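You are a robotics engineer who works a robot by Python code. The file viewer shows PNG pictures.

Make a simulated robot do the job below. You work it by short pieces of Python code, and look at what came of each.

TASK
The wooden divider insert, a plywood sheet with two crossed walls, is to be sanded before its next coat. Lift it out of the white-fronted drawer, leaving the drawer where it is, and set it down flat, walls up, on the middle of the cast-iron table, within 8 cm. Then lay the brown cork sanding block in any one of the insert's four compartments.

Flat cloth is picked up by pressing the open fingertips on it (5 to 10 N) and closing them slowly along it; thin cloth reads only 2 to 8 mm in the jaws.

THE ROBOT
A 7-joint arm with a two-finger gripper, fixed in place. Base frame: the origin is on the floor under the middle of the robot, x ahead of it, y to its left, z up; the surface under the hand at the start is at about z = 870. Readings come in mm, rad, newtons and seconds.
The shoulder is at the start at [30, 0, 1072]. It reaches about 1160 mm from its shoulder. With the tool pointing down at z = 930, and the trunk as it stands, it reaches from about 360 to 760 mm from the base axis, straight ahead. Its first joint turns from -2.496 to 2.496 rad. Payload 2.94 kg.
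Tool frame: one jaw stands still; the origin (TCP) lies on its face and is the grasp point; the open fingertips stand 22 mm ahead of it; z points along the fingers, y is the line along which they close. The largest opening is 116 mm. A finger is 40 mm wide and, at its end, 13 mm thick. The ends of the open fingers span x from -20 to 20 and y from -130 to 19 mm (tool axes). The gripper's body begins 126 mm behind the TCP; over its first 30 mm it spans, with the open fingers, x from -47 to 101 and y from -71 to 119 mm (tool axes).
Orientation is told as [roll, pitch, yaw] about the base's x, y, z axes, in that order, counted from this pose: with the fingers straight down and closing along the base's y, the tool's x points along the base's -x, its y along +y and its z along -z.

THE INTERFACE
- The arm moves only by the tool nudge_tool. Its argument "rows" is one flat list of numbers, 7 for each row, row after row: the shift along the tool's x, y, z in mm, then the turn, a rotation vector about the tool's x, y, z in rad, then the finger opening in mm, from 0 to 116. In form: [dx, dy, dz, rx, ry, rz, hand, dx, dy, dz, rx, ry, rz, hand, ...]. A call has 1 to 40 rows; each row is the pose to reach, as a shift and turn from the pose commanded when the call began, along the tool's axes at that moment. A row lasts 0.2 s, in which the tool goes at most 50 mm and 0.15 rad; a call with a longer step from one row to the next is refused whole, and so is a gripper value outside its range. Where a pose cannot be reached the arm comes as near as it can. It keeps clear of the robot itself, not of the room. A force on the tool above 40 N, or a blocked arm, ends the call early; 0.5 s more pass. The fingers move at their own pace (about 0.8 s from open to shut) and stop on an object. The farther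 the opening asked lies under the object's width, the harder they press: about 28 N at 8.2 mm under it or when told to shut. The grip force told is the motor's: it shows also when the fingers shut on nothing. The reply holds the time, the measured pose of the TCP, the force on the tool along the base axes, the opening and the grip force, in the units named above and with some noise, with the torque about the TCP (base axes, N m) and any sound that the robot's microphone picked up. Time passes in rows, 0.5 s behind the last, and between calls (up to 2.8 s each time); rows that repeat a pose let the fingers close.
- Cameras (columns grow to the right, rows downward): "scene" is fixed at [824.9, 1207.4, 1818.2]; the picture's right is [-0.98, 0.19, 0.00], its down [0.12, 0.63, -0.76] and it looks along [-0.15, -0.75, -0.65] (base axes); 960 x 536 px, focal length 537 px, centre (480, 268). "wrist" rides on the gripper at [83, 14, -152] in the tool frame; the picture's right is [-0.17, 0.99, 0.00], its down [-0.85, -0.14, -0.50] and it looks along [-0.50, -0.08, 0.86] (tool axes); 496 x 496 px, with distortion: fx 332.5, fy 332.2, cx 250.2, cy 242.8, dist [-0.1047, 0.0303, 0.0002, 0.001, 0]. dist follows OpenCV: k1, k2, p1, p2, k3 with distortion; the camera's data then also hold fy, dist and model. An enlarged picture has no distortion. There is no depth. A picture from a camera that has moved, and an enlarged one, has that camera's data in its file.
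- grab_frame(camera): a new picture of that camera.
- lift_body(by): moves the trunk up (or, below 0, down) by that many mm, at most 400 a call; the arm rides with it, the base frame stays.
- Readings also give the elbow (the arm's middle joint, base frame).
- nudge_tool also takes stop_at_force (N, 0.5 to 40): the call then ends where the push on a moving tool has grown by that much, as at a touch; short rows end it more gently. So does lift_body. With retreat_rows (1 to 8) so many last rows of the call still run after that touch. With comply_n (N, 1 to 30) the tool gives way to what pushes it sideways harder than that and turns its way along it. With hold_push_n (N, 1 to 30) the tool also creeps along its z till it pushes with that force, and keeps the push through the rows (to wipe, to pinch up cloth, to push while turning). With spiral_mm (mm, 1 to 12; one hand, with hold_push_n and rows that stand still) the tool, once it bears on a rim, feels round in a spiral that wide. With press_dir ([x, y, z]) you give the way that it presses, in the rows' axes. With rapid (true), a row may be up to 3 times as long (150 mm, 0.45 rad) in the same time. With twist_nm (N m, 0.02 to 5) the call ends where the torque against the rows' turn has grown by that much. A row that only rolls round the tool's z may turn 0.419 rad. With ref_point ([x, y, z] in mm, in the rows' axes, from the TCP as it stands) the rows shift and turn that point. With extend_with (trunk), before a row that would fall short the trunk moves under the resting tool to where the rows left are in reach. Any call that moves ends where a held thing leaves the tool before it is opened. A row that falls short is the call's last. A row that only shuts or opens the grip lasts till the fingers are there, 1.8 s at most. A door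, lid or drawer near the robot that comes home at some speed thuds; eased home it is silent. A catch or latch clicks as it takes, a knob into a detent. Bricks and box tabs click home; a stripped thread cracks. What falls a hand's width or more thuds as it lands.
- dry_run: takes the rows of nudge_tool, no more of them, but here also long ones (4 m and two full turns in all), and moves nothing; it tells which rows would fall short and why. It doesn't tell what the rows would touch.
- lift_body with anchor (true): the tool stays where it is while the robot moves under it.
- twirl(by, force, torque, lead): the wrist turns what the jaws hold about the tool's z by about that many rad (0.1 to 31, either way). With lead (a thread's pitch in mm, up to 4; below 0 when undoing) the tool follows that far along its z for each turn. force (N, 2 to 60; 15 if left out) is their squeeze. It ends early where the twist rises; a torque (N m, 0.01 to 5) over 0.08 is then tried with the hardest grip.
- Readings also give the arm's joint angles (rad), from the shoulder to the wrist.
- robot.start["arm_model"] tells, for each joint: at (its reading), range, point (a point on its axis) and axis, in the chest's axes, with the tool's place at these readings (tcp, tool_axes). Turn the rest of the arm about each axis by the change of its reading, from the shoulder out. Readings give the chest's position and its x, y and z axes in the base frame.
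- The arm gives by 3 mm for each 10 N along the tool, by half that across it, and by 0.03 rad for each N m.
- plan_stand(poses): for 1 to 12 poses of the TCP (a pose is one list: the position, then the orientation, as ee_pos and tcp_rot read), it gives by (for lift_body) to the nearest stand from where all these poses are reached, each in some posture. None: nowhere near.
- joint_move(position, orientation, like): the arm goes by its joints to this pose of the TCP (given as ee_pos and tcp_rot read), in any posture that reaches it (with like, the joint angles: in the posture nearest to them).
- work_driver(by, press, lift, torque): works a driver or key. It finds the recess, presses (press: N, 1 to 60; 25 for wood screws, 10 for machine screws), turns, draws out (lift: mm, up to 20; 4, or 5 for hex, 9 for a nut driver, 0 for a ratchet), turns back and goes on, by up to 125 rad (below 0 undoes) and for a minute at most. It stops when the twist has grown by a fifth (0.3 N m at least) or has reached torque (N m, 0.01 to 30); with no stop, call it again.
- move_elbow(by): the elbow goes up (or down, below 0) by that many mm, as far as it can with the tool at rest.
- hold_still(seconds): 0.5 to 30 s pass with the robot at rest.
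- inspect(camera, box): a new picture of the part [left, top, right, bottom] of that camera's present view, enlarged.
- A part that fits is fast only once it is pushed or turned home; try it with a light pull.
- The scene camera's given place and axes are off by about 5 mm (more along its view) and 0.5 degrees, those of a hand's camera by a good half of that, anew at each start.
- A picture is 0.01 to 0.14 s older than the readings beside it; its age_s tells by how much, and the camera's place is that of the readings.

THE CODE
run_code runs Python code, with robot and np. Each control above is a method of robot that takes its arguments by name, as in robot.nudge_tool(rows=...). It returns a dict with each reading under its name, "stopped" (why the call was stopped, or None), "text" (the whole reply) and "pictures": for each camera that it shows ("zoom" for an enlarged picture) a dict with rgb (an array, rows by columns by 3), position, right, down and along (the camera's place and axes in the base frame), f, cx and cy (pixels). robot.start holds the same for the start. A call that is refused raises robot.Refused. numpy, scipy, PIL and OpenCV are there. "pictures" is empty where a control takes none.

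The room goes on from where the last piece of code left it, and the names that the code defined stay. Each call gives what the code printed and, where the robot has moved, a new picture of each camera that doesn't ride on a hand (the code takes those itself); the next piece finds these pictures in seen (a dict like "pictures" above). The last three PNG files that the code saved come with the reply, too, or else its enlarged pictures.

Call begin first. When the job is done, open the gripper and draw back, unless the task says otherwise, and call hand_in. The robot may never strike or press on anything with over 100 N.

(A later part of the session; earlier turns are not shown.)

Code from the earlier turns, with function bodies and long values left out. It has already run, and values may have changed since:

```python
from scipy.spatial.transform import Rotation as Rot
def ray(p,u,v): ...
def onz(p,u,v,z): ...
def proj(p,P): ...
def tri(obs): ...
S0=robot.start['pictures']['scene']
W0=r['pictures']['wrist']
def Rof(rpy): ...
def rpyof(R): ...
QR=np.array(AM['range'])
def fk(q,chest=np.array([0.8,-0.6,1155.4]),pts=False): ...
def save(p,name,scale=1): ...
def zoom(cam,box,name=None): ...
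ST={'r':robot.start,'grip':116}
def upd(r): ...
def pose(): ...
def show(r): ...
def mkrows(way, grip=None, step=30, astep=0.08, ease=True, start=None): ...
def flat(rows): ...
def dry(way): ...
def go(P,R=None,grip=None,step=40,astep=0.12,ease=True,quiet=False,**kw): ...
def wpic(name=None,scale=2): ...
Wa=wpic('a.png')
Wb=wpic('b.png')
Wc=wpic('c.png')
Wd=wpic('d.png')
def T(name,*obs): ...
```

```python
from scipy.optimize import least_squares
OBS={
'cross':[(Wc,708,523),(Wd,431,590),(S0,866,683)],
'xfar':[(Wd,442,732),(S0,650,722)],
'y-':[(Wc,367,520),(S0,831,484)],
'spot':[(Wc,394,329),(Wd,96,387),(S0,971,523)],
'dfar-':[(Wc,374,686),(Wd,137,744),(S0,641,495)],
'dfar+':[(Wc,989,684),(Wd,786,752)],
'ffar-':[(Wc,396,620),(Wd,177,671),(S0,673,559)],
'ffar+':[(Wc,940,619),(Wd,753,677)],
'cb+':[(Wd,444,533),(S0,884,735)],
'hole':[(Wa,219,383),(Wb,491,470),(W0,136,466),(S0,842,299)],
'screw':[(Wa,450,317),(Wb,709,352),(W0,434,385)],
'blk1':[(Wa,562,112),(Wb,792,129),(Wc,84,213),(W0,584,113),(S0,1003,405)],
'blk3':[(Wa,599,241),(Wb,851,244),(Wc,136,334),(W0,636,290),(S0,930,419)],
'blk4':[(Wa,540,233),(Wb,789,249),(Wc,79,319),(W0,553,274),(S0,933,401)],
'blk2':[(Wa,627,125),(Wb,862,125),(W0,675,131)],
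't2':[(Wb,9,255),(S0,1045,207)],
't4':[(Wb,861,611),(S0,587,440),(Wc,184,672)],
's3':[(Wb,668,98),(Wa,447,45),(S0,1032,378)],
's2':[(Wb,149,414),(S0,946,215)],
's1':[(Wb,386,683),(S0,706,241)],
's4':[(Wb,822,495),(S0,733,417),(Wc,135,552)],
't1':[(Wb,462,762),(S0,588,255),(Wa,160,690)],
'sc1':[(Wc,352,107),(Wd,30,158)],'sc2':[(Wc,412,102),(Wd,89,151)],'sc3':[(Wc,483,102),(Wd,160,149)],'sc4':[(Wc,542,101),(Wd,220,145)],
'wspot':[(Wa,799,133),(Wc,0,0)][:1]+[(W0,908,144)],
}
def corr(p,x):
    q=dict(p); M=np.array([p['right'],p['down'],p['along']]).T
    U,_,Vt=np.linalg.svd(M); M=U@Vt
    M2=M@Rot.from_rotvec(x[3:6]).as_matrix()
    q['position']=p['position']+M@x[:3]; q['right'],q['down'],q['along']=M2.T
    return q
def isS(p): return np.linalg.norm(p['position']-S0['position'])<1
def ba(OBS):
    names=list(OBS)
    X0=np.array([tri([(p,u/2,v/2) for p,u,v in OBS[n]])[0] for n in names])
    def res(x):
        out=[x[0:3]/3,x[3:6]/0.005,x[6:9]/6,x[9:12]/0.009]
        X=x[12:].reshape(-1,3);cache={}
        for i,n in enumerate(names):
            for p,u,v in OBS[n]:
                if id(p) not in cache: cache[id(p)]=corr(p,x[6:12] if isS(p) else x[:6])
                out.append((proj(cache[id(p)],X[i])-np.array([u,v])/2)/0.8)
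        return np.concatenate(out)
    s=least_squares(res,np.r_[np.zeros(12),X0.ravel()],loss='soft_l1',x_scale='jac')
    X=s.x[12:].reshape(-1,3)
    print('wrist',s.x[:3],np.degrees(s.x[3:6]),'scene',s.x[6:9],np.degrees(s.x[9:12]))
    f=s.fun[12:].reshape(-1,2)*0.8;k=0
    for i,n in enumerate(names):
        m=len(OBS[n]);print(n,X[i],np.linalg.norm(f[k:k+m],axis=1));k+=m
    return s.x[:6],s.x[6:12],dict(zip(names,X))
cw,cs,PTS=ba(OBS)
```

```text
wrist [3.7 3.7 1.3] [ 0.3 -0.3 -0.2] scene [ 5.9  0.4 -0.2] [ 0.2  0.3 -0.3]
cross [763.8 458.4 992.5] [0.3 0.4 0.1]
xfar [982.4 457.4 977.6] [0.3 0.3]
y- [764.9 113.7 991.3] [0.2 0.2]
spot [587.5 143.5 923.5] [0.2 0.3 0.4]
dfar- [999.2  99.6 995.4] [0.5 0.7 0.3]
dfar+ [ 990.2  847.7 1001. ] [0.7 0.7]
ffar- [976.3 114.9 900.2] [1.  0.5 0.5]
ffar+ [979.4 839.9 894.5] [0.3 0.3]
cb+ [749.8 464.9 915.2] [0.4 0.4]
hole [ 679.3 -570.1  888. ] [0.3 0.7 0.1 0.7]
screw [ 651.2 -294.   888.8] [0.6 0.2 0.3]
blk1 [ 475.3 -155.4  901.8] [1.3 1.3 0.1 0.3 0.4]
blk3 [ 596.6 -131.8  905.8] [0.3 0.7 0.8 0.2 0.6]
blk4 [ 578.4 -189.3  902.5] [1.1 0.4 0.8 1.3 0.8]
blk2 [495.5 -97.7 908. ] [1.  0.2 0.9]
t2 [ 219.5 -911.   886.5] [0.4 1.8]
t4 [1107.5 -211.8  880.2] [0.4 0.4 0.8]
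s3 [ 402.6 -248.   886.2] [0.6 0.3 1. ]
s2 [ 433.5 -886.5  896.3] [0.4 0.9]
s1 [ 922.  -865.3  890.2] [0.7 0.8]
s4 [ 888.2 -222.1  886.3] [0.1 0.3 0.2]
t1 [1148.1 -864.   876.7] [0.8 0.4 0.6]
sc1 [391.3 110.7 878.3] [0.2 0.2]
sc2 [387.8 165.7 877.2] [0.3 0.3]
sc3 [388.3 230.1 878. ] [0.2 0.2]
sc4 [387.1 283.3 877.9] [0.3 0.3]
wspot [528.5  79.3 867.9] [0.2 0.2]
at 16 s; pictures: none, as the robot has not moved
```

```python
def ik(P,R,trunk,qi=None,tries=1):
    best=None
    ch=np.array([0.8,-0.6,1155.4+trunk])
    mid=QR.mean(1);half=(QR[:,1]-QR[:,0])/2
    for t in range(tries):
        qs=qi if (qi is not None and t==0) else np.array([-np.arctan2(P[1],P[0]),0.3,0,0.1,0,0.4,0])+ (np.random.randn(7)*half*0.3 if t else 0)
        qs=np.clip(qs,QR[:,0]+1e-3,QR[:,1]-1e-3)
        def f(q):
            p,r_=fk(q,ch)
            return np.r_[(p-P),300*Rot.from_matrix(r_@R.T).as_rotvec(),0.3*((q-mid)/half)**5]
        s=least_squares(f,qs,bounds=(QR[:,0],QR[:,1]),max_nfev=60)
        e=np.linalg.norm(s.fun[:6])
        if best is None or s.cost<best[2]: best=(s.x,e,s.cost)
    return best[0],best[1],np.max(np.abs((best[0]-mid)/half))
rr=ST['r']; print(fk(np.array(rr['joint angles']),np.array(rr['chest position']))[0],rr['ee_pos'])
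np.set_printoptions(precision=2,suppress=True)
for name,P,yaws in (('pick',[728,460,960],(0,)),('lift',[728,460,1120],(0,)),('place',[665,-575,945],(0.05,-0.2,-0.4,-1.2,-1.52))):
  for yaw in yaws:
    for pitch in (-0.5,-0.6,-0.7,-0.8,-0.9):
        o=[]
        for tr in (0,100,200):
            q,e,m=ik(np.array(P,float),Rof([0,pitch,yaw]),tr)
            o.append((round(e),round(m,2)))
        print(name,yaw,pitch,o,q)
```

```text
[ 451.5  488.9 1302.4] [449.5, 520.6, 1328.0]
pick 0 -0.5 [(53, np.float64(0.77)), (72, np.float64(0.86)), (104, np.float64(0.95))] [-0.76  0.62  0.02 -0.07 -0.3   0.35  0.77]
pick 0 -0.6 [(42, np.float64(0.78)), (63, np.float64(0.87)), (97, np.float64(0.96))] [-0.78  0.62  0.02 -0.07 -0.39  0.33  0.84]
pick 0 -0.7 [(33, np.float64(0.8)), (56, np.float64(0.89)), (93, np.float64(0.98))] [-0.8   0.63  0.01 -0.07 -0.49  0.31  0.92]
pick 0 -0.8 [(25, np.float64(0.81)), (52, np.float64(0.91)), (91, np.float64(0.99))] [-0.83  0.64  0.   -0.06 -0.61  0.29  1.03]
pick 0 -0.9 [(20, np.float64(0.84)), (50, np.float64(0.93)), (92, np.float64(1.0))] [-0.84  0.65 -0.01 -0.05 -0.76  0.27  1.17]
lift 0 -0.5 [(48, np.float64(0.78)), (48, np.float64(0.71)), (59, np.float64(0.8))] [-0.75  0.54  0.01 -0.07 -0.31  0.43  0.71]
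lift 0 -0.6 [(35, np.float64(0.75)), (36, np.float64(0.72)), (49, np.float64(0.82))] [-0.78  0.55  0.01 -0.07 -0.39  0.41  0.77]
lift 0 -0.7 [(23, np.float64(0.72)), (25, np.float64(0.74)), (41, np.float64(0.83))] [-0.8   0.56  0.   -0.06 -0.49  0.39  0.84]
lift 0 -0.8 [(12, np.float64(0.68)), (16, np.float64(0.75)), (34, np.float64(0.85))] [-0.82  0.57 -0.01 -0.06 -0.6   0.37  0.93]
lift 0 -0.9 [(2, np.float64(0.67)), (9, np.float64(0.78)), (30, np.float64(0.87))] [-0.84  0.58 -0.01 -0.05 -0.73  0.34  1.04]
place 0.05 -0.5 [(86, np.float64(0.78)), (106, np.float64(0.87)), (139, np.float64(0.95))] [ 0.76  0.62  0.06 -0.07  0.4   0.35 -0.98]
place 0.05 -0.6 [(78, np.float64(0.79)), (101, np.float64(0.88)), (135, np.float64(0.96))] [ 0.78  0.63  0.07 -0.06  0.49  0.34 -1.04]
place 0.05 -0.7 [(72, np.float64(0.81)), (97, np.float64(0.89)), (133, np.float64(0.97))] [ 0.8   0.63  0.08 -0.06  0.6   0.32 -1.12]
place 0.05 -0.8 [(68, np.float64(0.82)), (95, np.float64(0.91)), (133, np.float64(0.99))] [ 0.82  0.64  0.08 -0.06  0.72  0.31 -1.21]
place 0.05 -0.9 [(66, np.float64(0.84)), (95, np.float64(0.93)), (136, np.float64(1.0))] [ 0.84  0.65  0.09 -0.05  0.86  0.29 -1.33]
place -0.2 -0.5 [(70, np.float64(0.78)), (91, np.float64(0.87)), (125, np.float64(0.95))] [ 0.73  0.62  0.06 -0.07  0.31  0.33 -0.69]
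place -0.2 -0.6 [(58, np.float64(0.79)), (82, np.float64(0.89)), (118, np.float64(0.97))] [ 0.75  0.63  0.06 -0.07  0.39  0.31 -0.75]
place -0.2 -0.7 [(49, np.float64(0.81)), (75, np.float64(0.9)), (113, np.float64(0.98))] [ 0.77  0.64  0.07 -0.07  0.48  0.29 -0.82]
place -0.2 -0.8 [(41, np.float64(0.83)), (70, np.float64(0.92)), (111, np.float64(1.0))] [ 0.79  0.65  0.07 -0.06  0.59  0.27 -0.91]
place -0.2 -0.9 [(36, np.float64(0.85)), (68, np.float64(0.94)), (112, np.float64(1.0))] [ 0.81  0.65  0.07 -0.05  0.73  0.24 -1.05]
place -0.4 -0.5 [(60, np.float64(0.78)), (82, np.float64(0.87)), (116, np.float64(0.96))] [ 0.7   0.62  0.05 -0.07  0.21  0.32 -0.44]
place -0.4 -0.6 [(47, np.float64(0.8)), (71, np.float64(0.89)), (108, np.float64(0.97))] [ 0.72  0.63  0.05 -0.07  0.27  0.29 -0.48]
place -0.4 -0.7 [(35, np.float64(0.81)), (61, np.float64(0.9)), (101, np.float64(0.99))] [ 0.73  0.64  0.06 -0.07  0.34  0.26 -0.54]
place -0.4 -0.8 [(24, np.float64(0.83)), (54, np.float64(0.92)), (97, np.float64(1.0))] [ 0.75  0.65  0.06 -0.07  0.42  0.24 -0.61]
place -0.4 -0.9 [(17, np.float64(0.85)), (50, np.float64(0.94)), (96, np.float64(1.0))] [ 0.77  0.65  0.06 -0.05  0.53  0.21 -0.72]
place -1.2 -0.5 [(66, np.float64(0.78)), (87, np.float64(0.87)), (121, np.float64(0.96))] [ 0.58  0.62  0.02 -0.07 -0.24  0.33  0.62]
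place -1.2 -0.6 [(54, np.float64(0.8)), (77, np.float64(0.89)), (114, np.float64(0.97))] [ 0.56  0.63  0.02 -0.07 -0.32  0.3   0.68]
place -1.2 -0.7 [(43, np.float64(0.81)), (69, np.float64(0.9)), (108, np.float64(0.99))] [ 0.54  0.64  0.02 -0.07 -0.4   0.28  0.75]
place -1.2 -0.8 [(35, np.float64(0.83)), (64, np.float64(0.92)), (105, np.float64(1.0))] [ 0.52  0.65  0.01 -0.07 -0.51  0.26  0.84]
place -1.2 -0.9 [(29, np.float64(0.85)), (61, np.float64(0.94)), (106, np.float64(1.0))] [ 0.51  0.65  0.01 -0.05 -0.64  0.23  0.98]
place -1.52 -0.5 [(86, np.float64(0.78)), (106, np.float64(0.87)), (139, np.float64(0.95))] [ 0.54  0.62  0.02 -0.07 -0.36  0.35  0.99]
place -1.52 -0.6 [(78, np.float64(0.79)), (100, np.float64(0.88)), (135, np.float64(0.96))] [ 0.52  0.63  0.01 -0.07 -0.45  0.34  1.06]
place -1.52 -0.7 [(72, np.float64(0.81)), (97, np.float64(0.9)), (133, np.float64(0.98))] [ 0.5   0.63  0.   -0.06 -0.56  0.32  1.14]
place -1.52 -0.8 [(68, np.float64(0.82)), (95, np.float64(0.91)), (133, np.float64(0.99))] [ 0.48  0.64 -0.   -0.06 -0.67  0.31  1.23]
place -1.52 -0.9 [(66, np.float64(0.84)), (95, np.float64(0.93)), (135, np.float64(1.0))] [ 0.46  0.65 -0.01 -0.05 -0.81  0.3   1.34]
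at 16 s; pictures: none, as the robot has not moved
```

```python
import time
t0=time.time()
def ps(poses): return robot.plan_stand(poses=[[float(a) for a in p] for p in poses]).get('by')
for yaw in (0.05,-0.1,-0.25,-0.4,-1.1,-1.3,-1.52):
    o=[]
    for pitch in (-0.55,-0.65,-0.75,-0.85):
        o.append([ps([[665+d*-0.75,-570+d*0.65,945,0,pitch,yaw]]) for d in (0,30)])
    print(yaw,o,round(time.time()-t0))
```

```text
0.05 [[None, -100.0], [None, -100.0], [-200.0, -100.0], [-100.0, -100.0]] 1
-0.1 [[-200.0, 0.0], [-100.0, 0.0], [-100.0, 0.0], [-100.0, 0.0]] 1
-0.25 [[-100.0, 0.0], [-100.0, 0.0], [0.0, 0.0], [0.0, 0.0]] 2
-0.4 [[-100.0, 0.0], [0.0, 0.0], [0.0, 0.0], [0.0, 0.0]] 2
-1.1 [[-100.0, 0.0], [0.0, 0.0], [0.0, 0.0], [0.0, 0.0]] 3
-1.3 [[-100.0, 0.0], [-100.0, 0.0], [0.0, 0.0], [0.0, 0.0]] 4
-1.52 [[None, -100.0], [None, -100.0], [-200.0, -100.0], [-100.0, -100.0]] 4
at 16 s; pictures: scene
```

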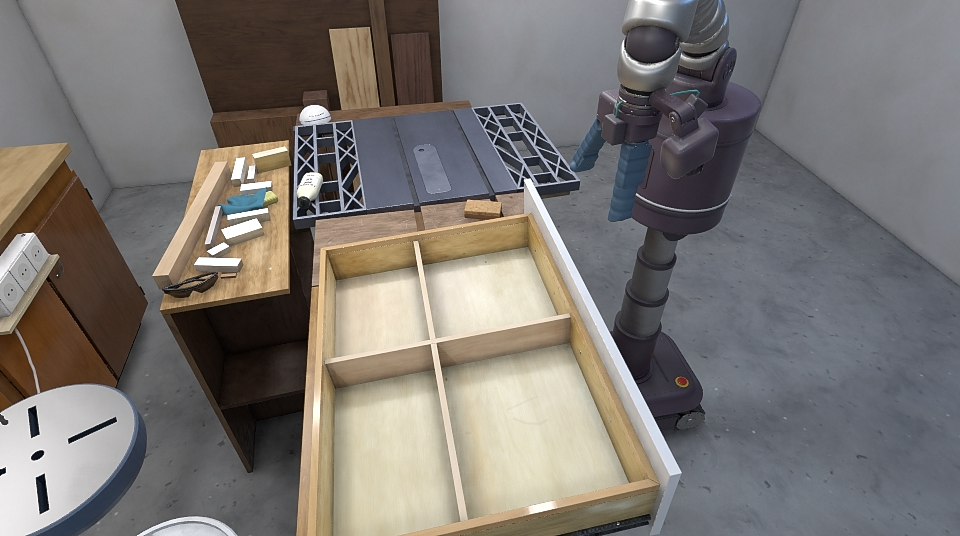

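```python
PITCH=-0.65
print(ps([[725,465,960,0,PITCH,0]]),ps([[630,-555,940,0,PITCH,-1.52]]),ps([[725,465,960,0,PITCH,0],[630,-555,940,0,PITCH,-1.52]]),ps([[725,465,1150,0,PITCH,0],[630,-555,1150,0,PITCH,-1.52]]))
t=dry([([690,475,1300],Rof([0,PITCH,0]))])
if 'every' in t:
    go([690,475,1300],Rof([0,PITCH,0]),grip=60)
    show(upd(robot.lift_body(by=-200)))
    We=wpic('e.png')
```

```text
0.0 -100.0 -100.0 0.0
every row is in reach
t 18.8 stop: None pos [689.7, 477.1, 1301.6] rot [0.007, -0.648, -0.001] F [-0.1, 0.4, -0.5] T [0.01, -0.01, -0.01] gap 59.5 gf 0.0
   q [-0.436, 0.37, -0.255, 0.119, -0.321, 0.372, 1.03] elbow [346.0, 308.8, 1590.2] trunk [-450.0, 40.0]
    ["joints allow a turn about the tool's z of: [1.92, -4.014]"]
t 21.6 stop: None pos [690.2, 477.3, 1102.5] rot [0.004, -0.646, -0.001] F [-0.6, 0.6, 0.7] T [0.0, 0.01, 0.0] gap 59.5 gf 0.2
   q [-0.466, 0.368, -0.236, 0.126, -0.337, 0.367, 1.03] elbow [346.9, 311.3, 1391.7] trunk [-250.0, 240.0]
at 22 s; pictures: scene, e.png
```

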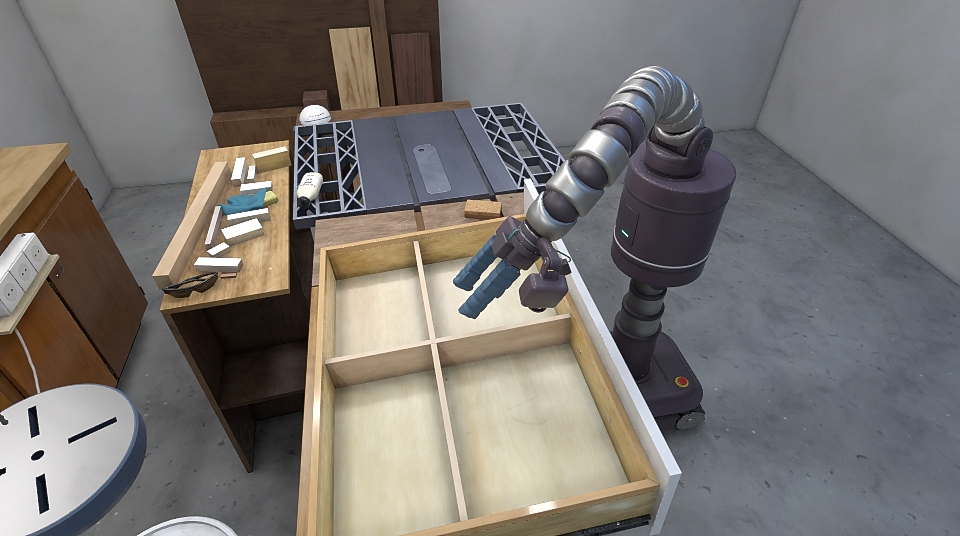

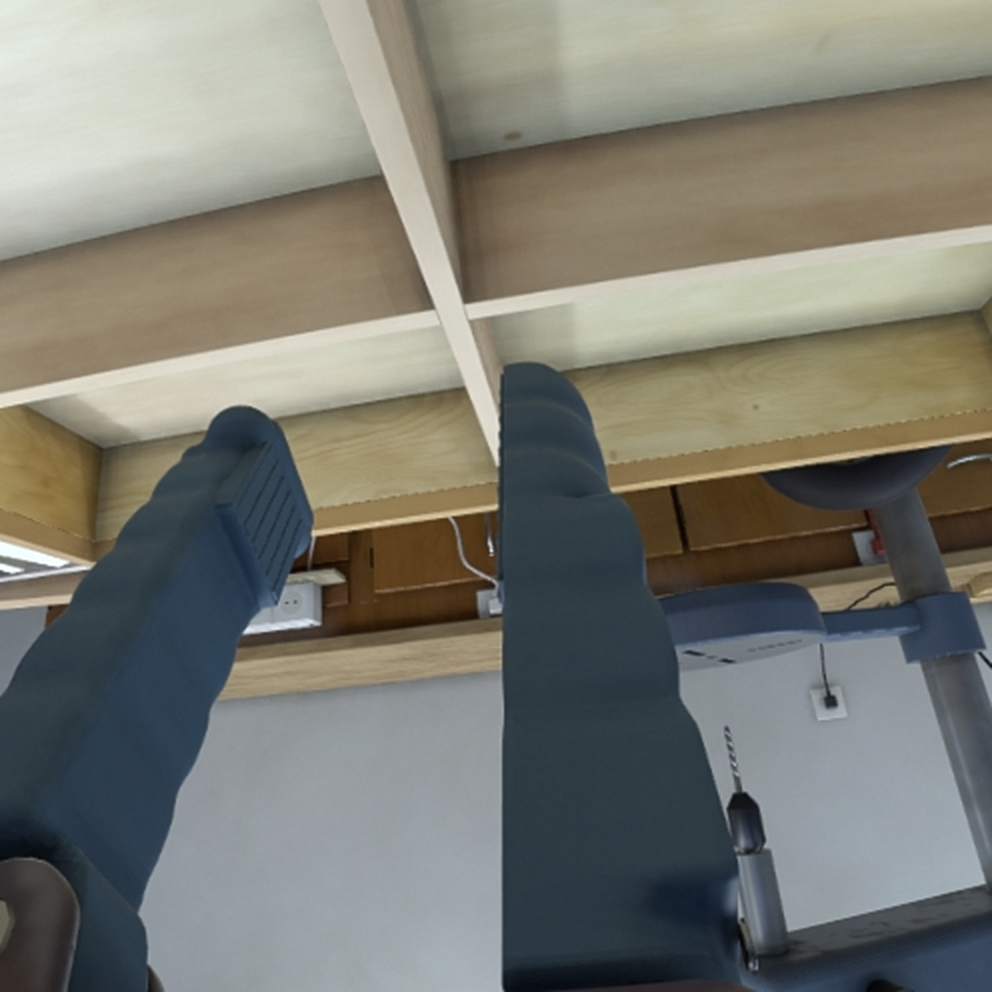

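```python
np.set_printoptions(precision=1,suppress=True)
OBS['cross'].append((We,452,314))
OBS['cb+'].append((We,451,161))
OBS['ffar-'].append((We,103,448))
OBS['ffar+'].append((We,982,309))
cw,cs,PTS=ba(OBS)
Wec=corr(We,cw);Wdc=corr(Wd,cw);Wcc=corr(Wc,cw);Sc=corr(S0,cs)
zt=PTS['cross'][2]
for n,uv in dict(a=(319,0),a2=(366,0),b=(435,310),b2=(465,304),c=(441,323),c2=(469,319),d=(497,465),yl=(0,394),yl2=(0,407),yr=(990,226),yr2=(990,241)).items(): print(n,onz(Wec,uv[0]/2,uv[1]/2,zt))
for n,uv in dict(a=(402,290),a2=(418,290),b=(424,585),b2=(438,585),d=(437,732),d2=(447,732),yr=(829,591),yl=(120,584)).items(): print('Wd',n,onz(Wdc,uv[0]/2,uv[1]/2,zt))
for n,uv in dict(e1=(831,484),e2=(1139,630),e3=(650,722),e4=(925,1035)).items(): print('S',n,onz(Sc,uv[0]/2,uv[1]/2,zt))
Z=zoom('scene',[400,180,620,380],'z1.png')
```

```text
wrist [3.9 4.9 1.5] [ 0.2 -0.2 -0.2] scene [ 6.  -0.1 -1.3] [ 0.2  0.2 -0.3]
cross [765.  459.4 994.3] [0.2 0.6 0.5 0.3]
xfar [983.7 458.8 978.4] [0.3 0.3]
y- [766.5 114.8 991.6] [0.2 0.2]
spot [589.2 144.5 923.8] [0.2 0.3 0.4]
dfar- [1000.9  101.1  995.9] [0.5 0.7 0.3]
dfar+ [ 990.5  848.7 1002.6] [0.7 0.7]
ffar- [978.8 115.8 898.7] [1.2 0.5 0.7 0.6]
ffar+ [977.9 840.5 897.5] [0.6 0.3 0.3]
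cb+ [751.  466.8 916.5] [0.6 0.3 0.1]
hole [ 681.6 -570.   887.4] [0.4 0.6 0.2 0.7]
screw [ 653.  -293.4  888.7] [0.5 0.2 0.4]
blk1 [ 476.9 -154.9  901.6] [1.3 1.3 0.2 0.2 0.5]
blk3 [ 598.3 -131.1  905.6] [0.3 0.7 0.8 0.3 0.5]
blk4 [ 580.2 -188.7  902.2] [1.  0.5 0.8 1.5 0.9]
blk2 [496.9 -97.1 908.1] [1.  0.2 0.9]
t2 [ 221.5 -912.2  885.2] [0.4 1.7]
t4 [1109.8 -210.5  880.2] [0.3 0.4 0.8]
s3 [ 404.2 -247.6  885.9] [0.6 0.3 1.2]
s2 [ 436.  -887.5  894.9] [0.4 0.8]
s1 [ 925.3 -865.5  889.3] [0.7 0.9]
s4 [ 890.4 -221.1  886.1] [0.1 0.3 0.2]
t1 [1151.5 -863.7  876. ] [0.7 0.3 0.6]
sc1 [393.  111.4 878.3] [0.1 0.1]
sc2 [389.5 166.5 877.4] [0.2 0.2]
sc3 [389.9 230.9 878.3] [0.1 0.1]
sc4 [388.6 284.1 878.3] [0.2 0.2]
wspot [529.8  80.3 867.7] [0.2 0.2]
a [628.  451.4 994.3]
a2 [630.6 463.2 994.3]
b [760.8 452.7 994.3]
b2 [760.2 466.  994.3]
c [770.3 453.3 994.3]
c2 [770.8 465.9 994.3]
d [925.7 456.9 994.3]
yl [761.4 236.4 994.3]
yl2 [771.2 227.3 994.3]
yr [760.7 691.1 994.3]
yr2 [770.8 696.5 994.3]
Wd a [485.2 449.7 994.3]
Wd a2 [485.2 461.5 994.3]
Wd b [757.9 452.8 994.3]
Wd b2 [757.7 465.9 994.3]
Wd d [963.7 455.8 994.3]
Wd d2 [963.4 466.8 994.3]
Wd yr [762.8 838.4 994.3]
Wd yl [764.5 154.7 994.3]
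S e1 [766.4 118.9 994.3]
S e2 [465.6 439.3 994.3]
S e3 [980.8 472.4 994.3]
S e4 [766.2 828.1 994.3]
at 22 s; pictures: z1.png
```

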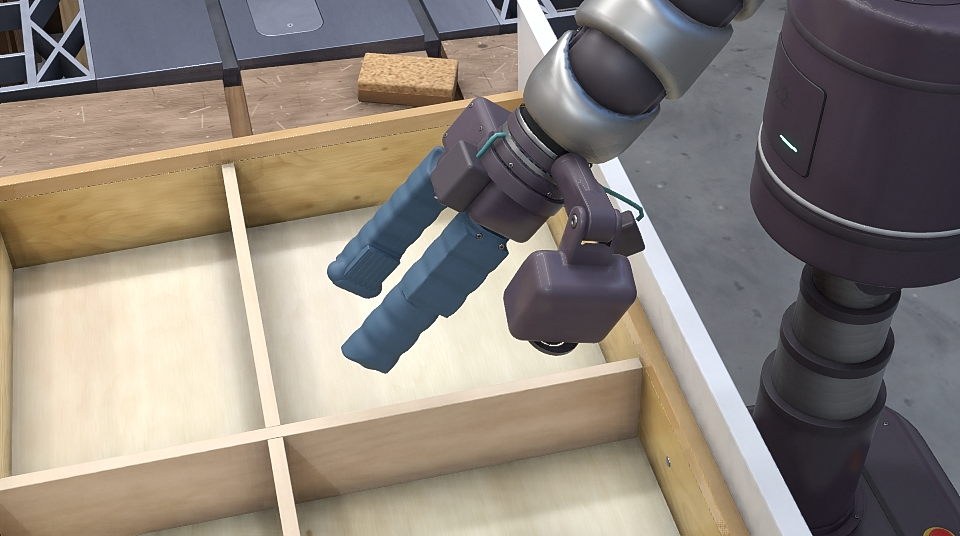

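```python
def ony(p,u,v,y):
    o,d=ray(p,u,v); return o+d*(y-o[1])/d[1]
Zc=corr(Z,cs)
print('box lens',ony(Zc,555,354,560),ony(Zc,555,354,590),'box corner',ony(Zc,607,343,596),'cam',ony(Zc,635,252,491),'tip',ony(Zc,385,372,490),ony(Zc,342,350,490))
Zx=zoom('scene',[320,300,580,400],'z1.png')
Zy=zoom('scene',[480,160,700,536],'z2.png')
```

```text
box lens [ 582.1  560.  1142.1] [ 593.   590.  1173.4] box corner [ 561.5  596.  1183.2] cam [ 506.   491.  1161.3] tip [ 684.1  490.  1074.3] [ 715.   490.  1102.1]
at 22 s; pictures: z1.png, z2.png
```

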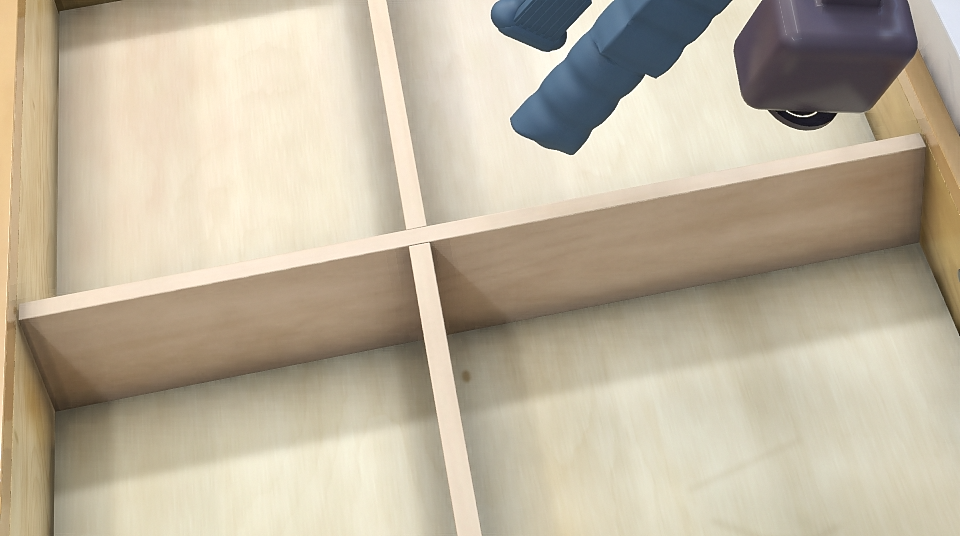

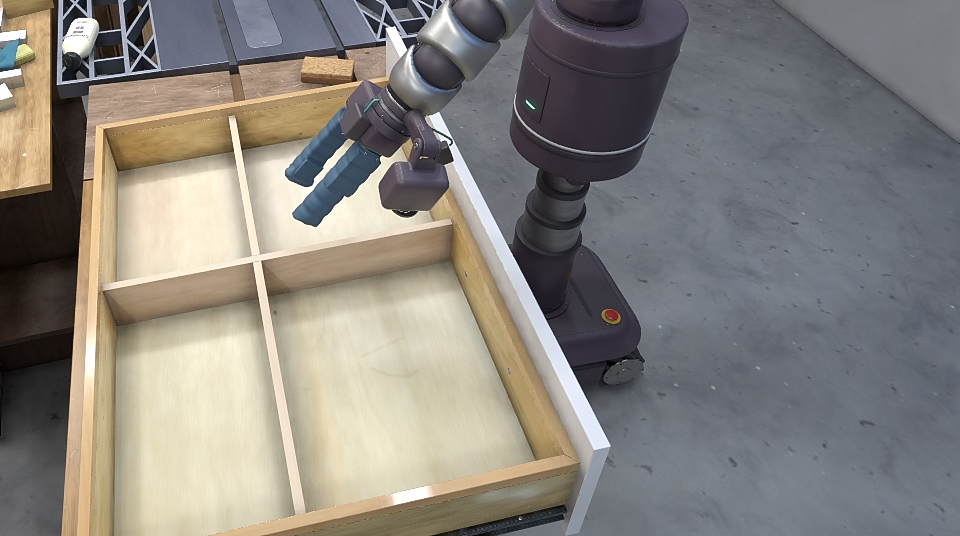

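```python
Zxc=corr(Zx,cs); Zyc=corr(Zy,cs)
# lines: ('x',sy,bottom) runs along insert x at y=sy*t/2 ; ('y',sx,bottom)
L=[]
def add(p,kind,s,b,pts,sc=1):
    for u,v in pts: L.append((p,kind,s,b,u/sc,v/sc))
add(Zxc,'x',1,0,[(19,320),(926,147),(409,246),(430,242)]);add(Zxc,'x',-1,0,[(20,304),(919,133),(405,230),(426,226)]);add(Zxc,'x',1,1,[(55,410),(920,243),(449,333)])
add(Zxc,'y',1,0,[(369,0),(405,230),(409,246),(456,535)]);add(Zxc,'y',-1,0,[(386,0),(426,226),(430,242),(481,535)])
add(Zyc,'y',1,0,[(229,116),(295,515)]);add(Zyc,'y',-1,0,[(235,115),(305,513)])
add(Wec,'x',-1,0,[(319,0),(435,310),(441,323),(497,465)],2);add(Wec,'x',1,0,[(366,0),(465,304),(469,319)],2)
add(Wec,'y',-1,0,[(0,394),(435,310),(465,304),(990,226)],2);add(Wec,'y',1,0,[(0,407),(441,323),(469,319),(990,241)],2)
add(Wec,'y',-1,1,[(0,261),(383,176),(451,161),(990,76)],2)
add(Wdc,'x',-1,0,[(402,290),(424,585),(437,732)],2);add(Wdc,'x',1,0,[(418,290),(438,585),(447,732)],2)
add(Wdc,'y',-1,1,[(118,528),(419,532),(444,533),(801,534)],2)
add(Wcc,'x',-1,0,[(763,226),(703,519)],2);add(Wcc,'x',1,0,[(776,227),(714,519)],2);add(Wcc,'x',-1,1,[(729,226),(686,476)],2)
def linefit(L,x0,prior=None):
    def res(x):
        c=x[:3];R=Rot.from_rotvec(x[3:6]).as_matrix();t1,t2,h=x[6:9];o_=[]
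        for p,k,s,b,u,v in L:
            a=c+R@(np.array([0,s*t1/2,-b*h]) if k=='x' else np.array([s*t2/2,0,-b*h])); d=R[:,0 if k=='x' else 1]
            o,r_=ray(p,u,v);n=np.cross(d,r_);n/=np.linalg.norm(n);o_.append(n@(a-o))
        if prior is not None: o_+=list((x[6:9]-prior)*10)
        return np.array(o_)
    s=least_squares(res,x0,loss='soft_l1',x_scale='jac');return s.x,s.fun
xi,f=linefit(L,np.r_[765,459,994,0,0.06,0,12,12,80])
print(xi[:3],np.round(xi[3:6],4).tolist(),xi[6:],f)
Ri=Rot.from_rotvec(xi[3:6]).as_matrix();Ci=xi[:3]
def onins(p,u,v,zz=0,C=None,R=None):
    C=Ci if C is None else C;R=Ri if R is None else R
    o,d=ray(p,u,v);o=R.T@(o-C);d=R.T@d;return o+d*(zz-o[2])/d[2]
print('ends',onins(Zxc,19,312),onins(Zxc,922,140),onins(Zyc,232,116),onins(Wcc,367/2,520/2),onins(Wdc,829/2,591/2),onins(Wdc,442/2,732/2))
h=xi[8]
print('floor',onins(Wcc,396/2,620/2,-h),onins(Wdc,753/2,677/2,-h),onins(Zxc,920,243,-h),onins(Zxc,55,410,-h),onins(Sc,1056/2,493/2,-h),onins(Wdc,801/2,534/2,-h),onins(Wdc,118/2,528/2,-h))
```

```text
[765.1 459.6 994.2] [-0.0012, 0.0709, 0.0007] [11.8 11.3 81.8] [-0.8 -0.1 -0.7 -0.7 -1.2 -0.3 -0.4 -0.4  0.1 -0.6  0.3 -0.9  0.5 -0.2
  0.4 -0.1 -0.  -0.7 -0.1 -1.   0.  -0.4  0.4 -0.1  0.8  0.4 -0.4  0.6
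 -0.6 -0.3  0.6  0.5  0.2  0.8  0.3  0.1  0.4  0.7  0.2  0.9  0.1  0.2
  0.6  0.8  0.2  1.1 -0.5  0.6 -0.4 -0.6  0.2 -1.2 -0.1 -0.1  1.1  0.4
  0.3 -1.1]
ends [219.    1.3   0. ] [-291.5    0.2   -0. ] [  -0.5 -342.6    0. ] [  -0.5 -344.2    0. ] [ -1.8 379.1   0. ] [217.8  -0.4   0. ]
floor [ 225.  -346.1  -81.8] [219.7 380.7 -81.8] [-292.2    6.7  -81.8] [218.9   5.8 -81.8] [-292.9 -345.3  -81.8] [ -7.1 380.1 -81.8] [  -6.1 -345.4  -81.8]
at 22 s; pictures: none, as the robot has not moved
```

```python
RELP=-0.685
Rg=Ri@Rof([0,RELP,0]); print(rpyof(Rg).round(3).tolist())
def I(x,y,z): return Ci+Ri@np.array([x,y,z],float)
t=dry([(I(-54,16,50),Rg),(I(-54,16,-30),Rg),(I(-38,6,-30),Rg),(I(-38,6,100),Rg)])
go(I(-54,16,45),Rg,grip=45,step=20)
wpic('a.png');Z=zoom('scene',[400,240,620,400],'z1.png')
```

```text
[-0.001, -0.614, 0.002]
every row is in reach
t 23.1 stop: None pos [713.0, 474.2, 1041.8] rot [-0.005, -0.621, -0.001] F [-0.3, -0.1, -0.3] T [0.0, 0.04, 0.01] gap 45.6 gf 0.0
   q [-0.449, 0.426, -0.225, 0.087, -0.394, 0.374, 1.016] elbow [375.0, 313.6, 1339.8] trunk [-250.0, 240.0]
    ["joints allow a turn about the tool's z of: [2.443, -4.014]"]
at 23 s; pictures: scene, a.png, z1.png
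```

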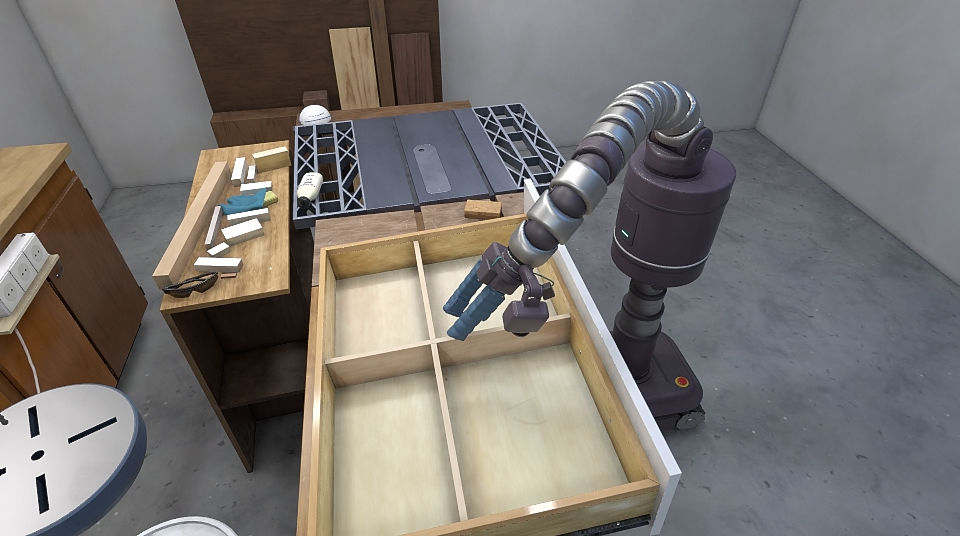

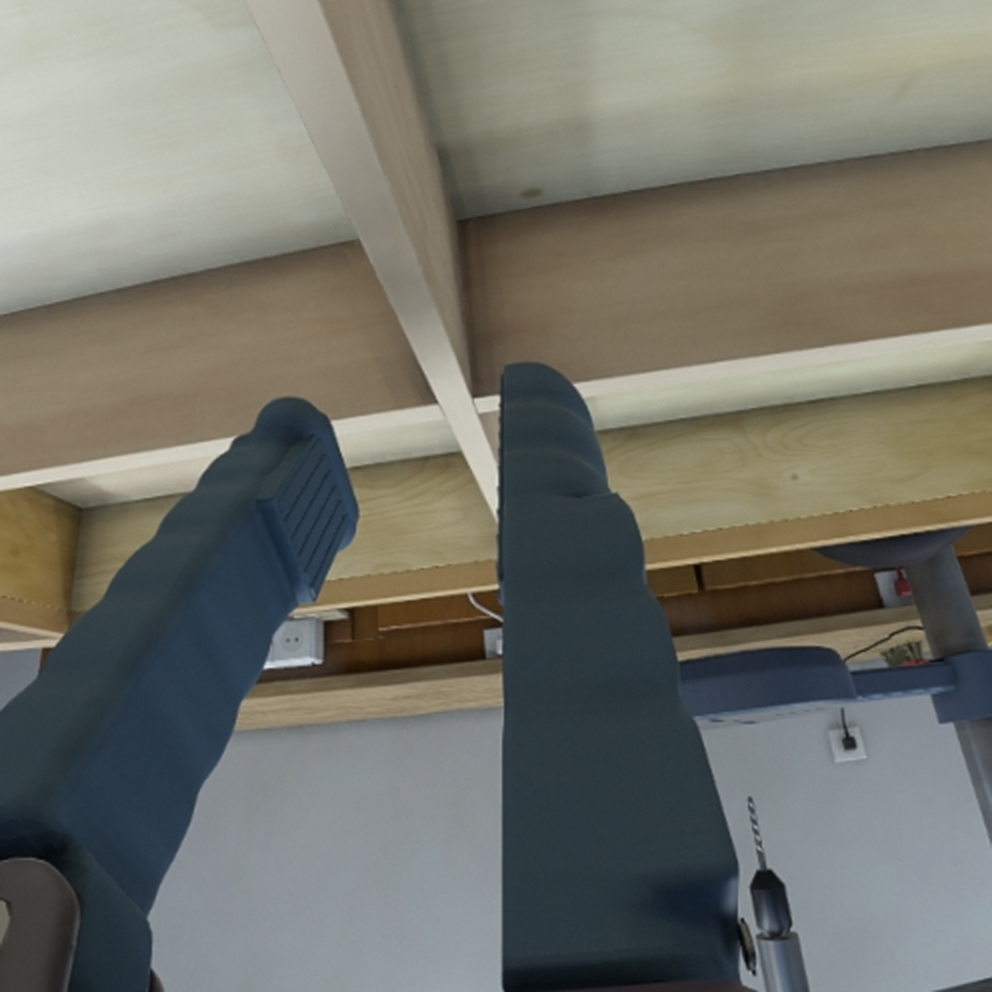

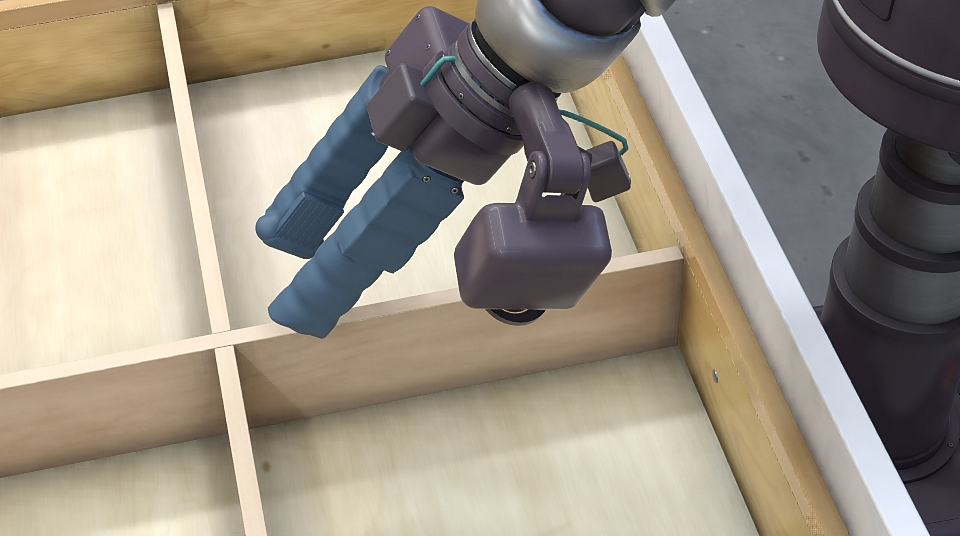

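```python
def inI(P): return Ri.T@(np.array(P)-Ci)
r=go(I(-52,16,-27),Rg,step=10,ease=False,stop_at_force=4)
print(inI(r['ee_pos']))
Wf=wpic('a.png');Z=zoom('scene',[400,260,620,420],'z1.png')
```

```text
t 26.4 stop: None pos [711.0, 474.3, 971.4] rot [-0.004, -0.613, 0.008] F [-0.8, 0.4, 0.4] T [0.02, 0.03, 0.01] gap 45.6 gf 0.0
   q [-0.436, 0.454, -0.237, 0.103, -0.457, 0.333, 1.096] elbow [382.5, 317.8, 1297.6] trunk [-250.0, 240.0]
    ["joints allow a turn about the tool's z of: [1.92, -4.014]"]
[-52.4  14.8 -26.6]
at 26 s; pictures: scene, a.png, z1.png
```

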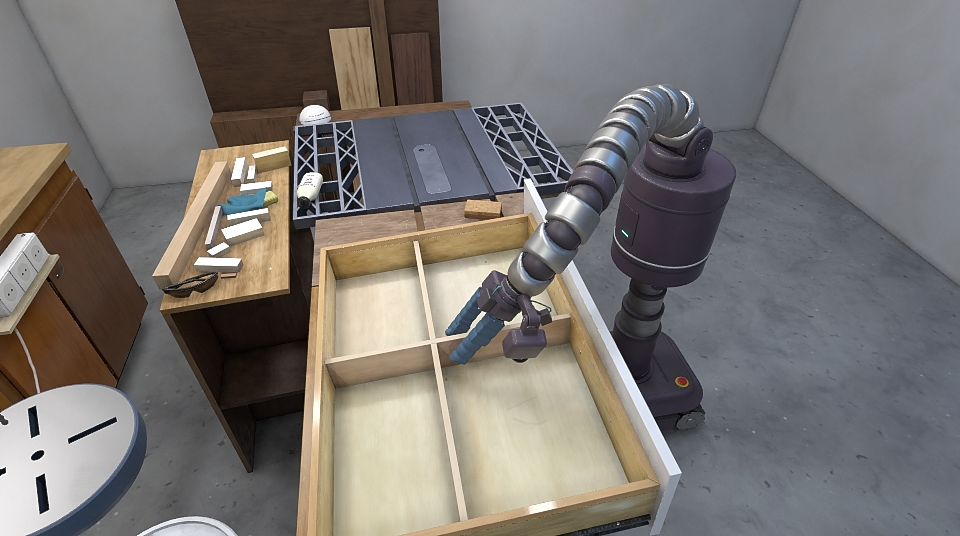

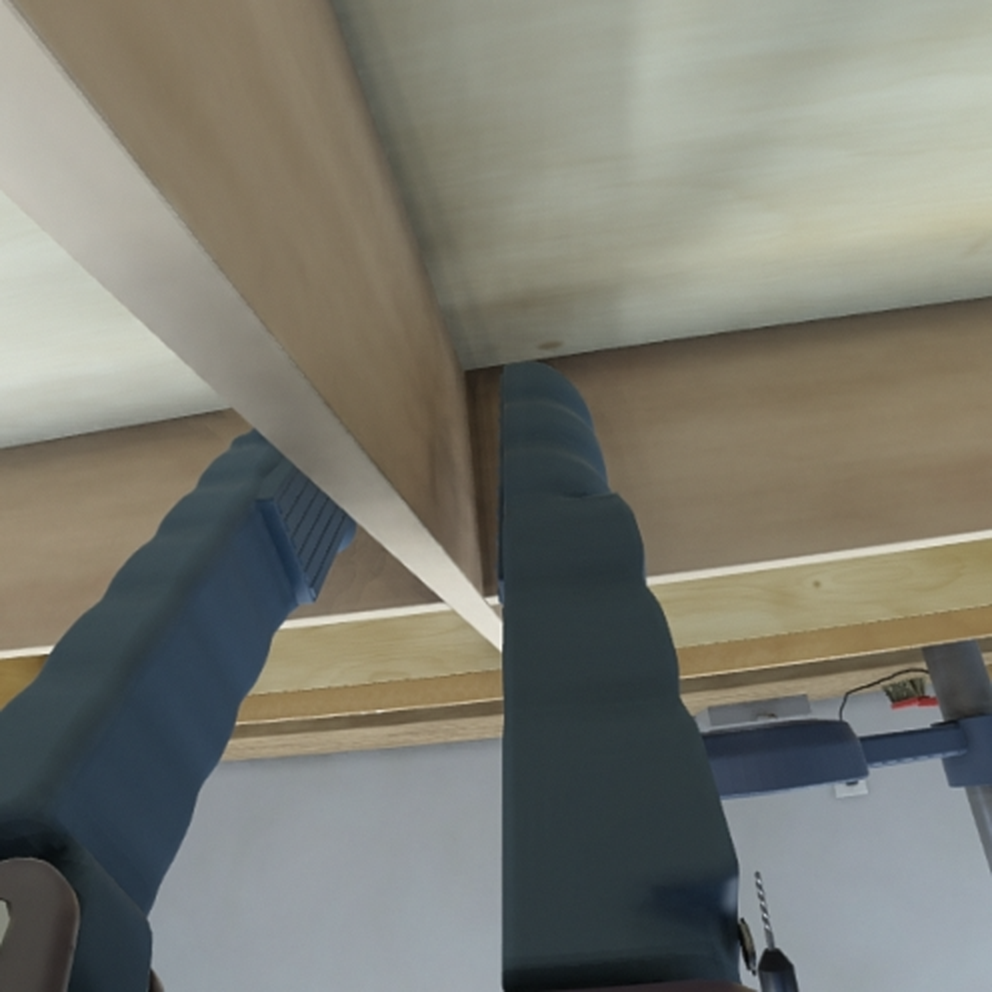

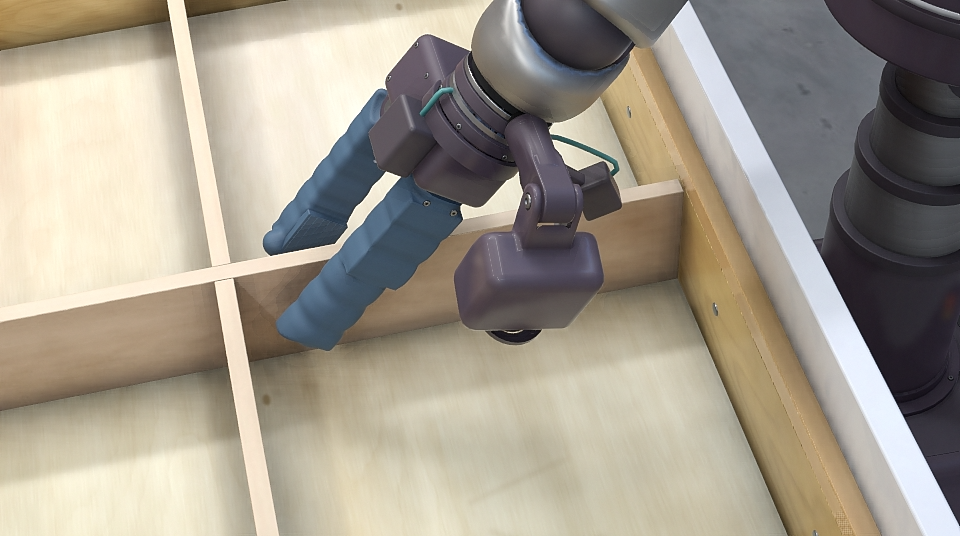

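```python
def rel(d,rv=(0,0,0),grip=None,step=30,astep=0.08,ease=False,quiet=False,hold=0,**kw):
    # shift d and turn rv, both in base axes, from the commanded pose
    if grip is not None: ST['grip']=grip
    P,R=pose()
    rows=mkrows([(P+np.array(d,float),Rot.from_rotvec(np.array(rv,float)).as_matrix()@R)],step=step,astep=astep,ease=ease)
    rows+= [rows[-1]]*hold
    assert len(rows)<=40,len(rows)
    r=upd(robot.nudge_tool(rows=flat(rows),**kw))
    if not quiet: show(r)
    return r
r=rel(Ri@[7,-2,0],grip=30,step=3,stop_at_force=3)
r=rel(Ri@[20,0,0],step=1,stop_at_force=2.5)
print(inI(r['ee_pos']))
Z=zoom('scene',[400,260,620,420],'z1.png')
```

```text
t 27.6 stop: None pos [718.5, 474.0, 970.4] rot [0.005, -0.614, 0.005] F [0.1, -0.8, -0.5] T [0.04, 0.01, -0.04] gap 30.6 gf 0.0
   q [-0.433, 0.457, -0.23, 0.098, -0.456, 0.332, 1.08] elbow [390.9, 315.3, 1291.8] trunk [-250.0, 240.0]
    ["joints allow a turn about the tool's z of: [1.92, -4.014]"]
t 31.8 stop: stopped in row 18: the force on the tool changed by as much as was asked; the commanded pose now lies on the row's line, as far along as the tool got pos [732.7, 472.4, 969.8] rot [0.003, -0.612, 0.003] F [-0.7, -1.0, 0.8] T [0.01, -0.02, 0.0] gap 30.6 gf 0.1
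   q [-0.435, 0.482, -0.216, 0.061, -0.464, 0.354, 1.023] elbow [401.1, 313.5, 1279.9] trunk [-251.0, 239.0]
    ["joints allow a turn about the tool's z of: [2.269, -4.014]", "stopped in row 18: the force on the tool changed by as much as was asked; the commanded pose now lies on the row's line, as far along as the tool got"]
[-30.6  12.9 -26.7]
at 32 s; pictures: scene, z1.png
```

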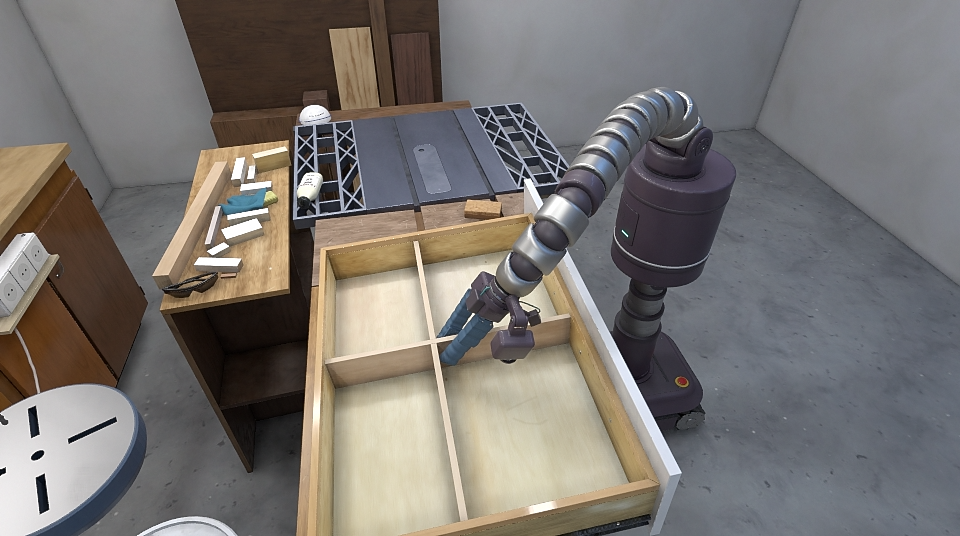

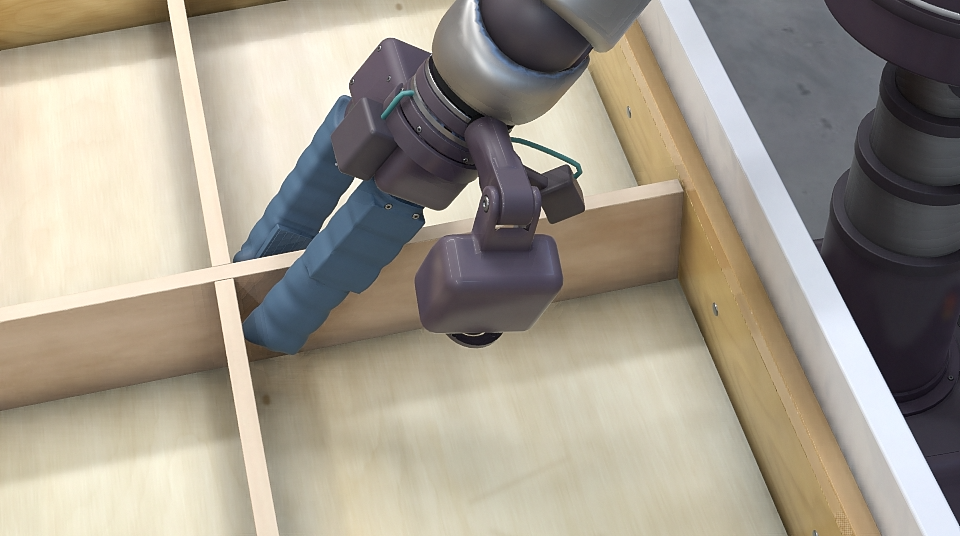

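```python
r=rel(Ri@[-2.5,0,0],step=2,hold=1)
r=rel(Ri@[0,-14,0],step=0.7,stop_at_force=2.5)
print(inI(r['ee_pos']))
r=upd(robot.hold_still(seconds=1));show(r)
Wf=wpic('a.png')
```

```text
t 32.4 stop: None pos [731.1, 471.4, 969.5] rot [0.004, -0.612, 0.003] F [-0.4, 0.9, 0.3] T [-0.03, 0.03, 0.03] gap 30.6 gf 0.1
   q [-0.433, 0.478, -0.218, 0.068, -0.461, 0.351, 1.031] elbow [395.4, 314.7, 1280.8] trunk [-251.0, 239.0]
    ["joints allow a turn about the tool's z of: [2.269, -4.014]"]
t 36.7 stop: None pos [732.1, 460.1, 970.6] rot [0.002, -0.612, 0.003] F [0.1, 1.4, 0.4] T [-0.04, -0.01, -0.03] gap 30.6 gf 0.0
   q [-0.421, 0.459, -0.22, 0.098, -0.449, 0.326, 1.049] elbow [400.0, 305.8, 1295.5] trunk [-251.0, 239.0]
    ["joints allow a turn about the tool's z of: [2.443, -4.014]"]
[-31.3   0.6 -25.9]
t 37.7 stop: None pos [732.1, 460.1, 970.4] rot [0.002, -0.612, 0.003] F [-0.5, -0.3, 0.1] T [0.0, -0.04, 0.0] gap 30.6 gf 0.0
   q [-0.421, 0.459, -0.22, 0.098, -0.449, 0.328, 1.047] elbow [400.0, 305.8, 1295.5] trunk [-251.0, 239.0]
    ['mean force: [-0.18, 0.12, 0.02]']
at 38 s; pictures: scene, a.png
```

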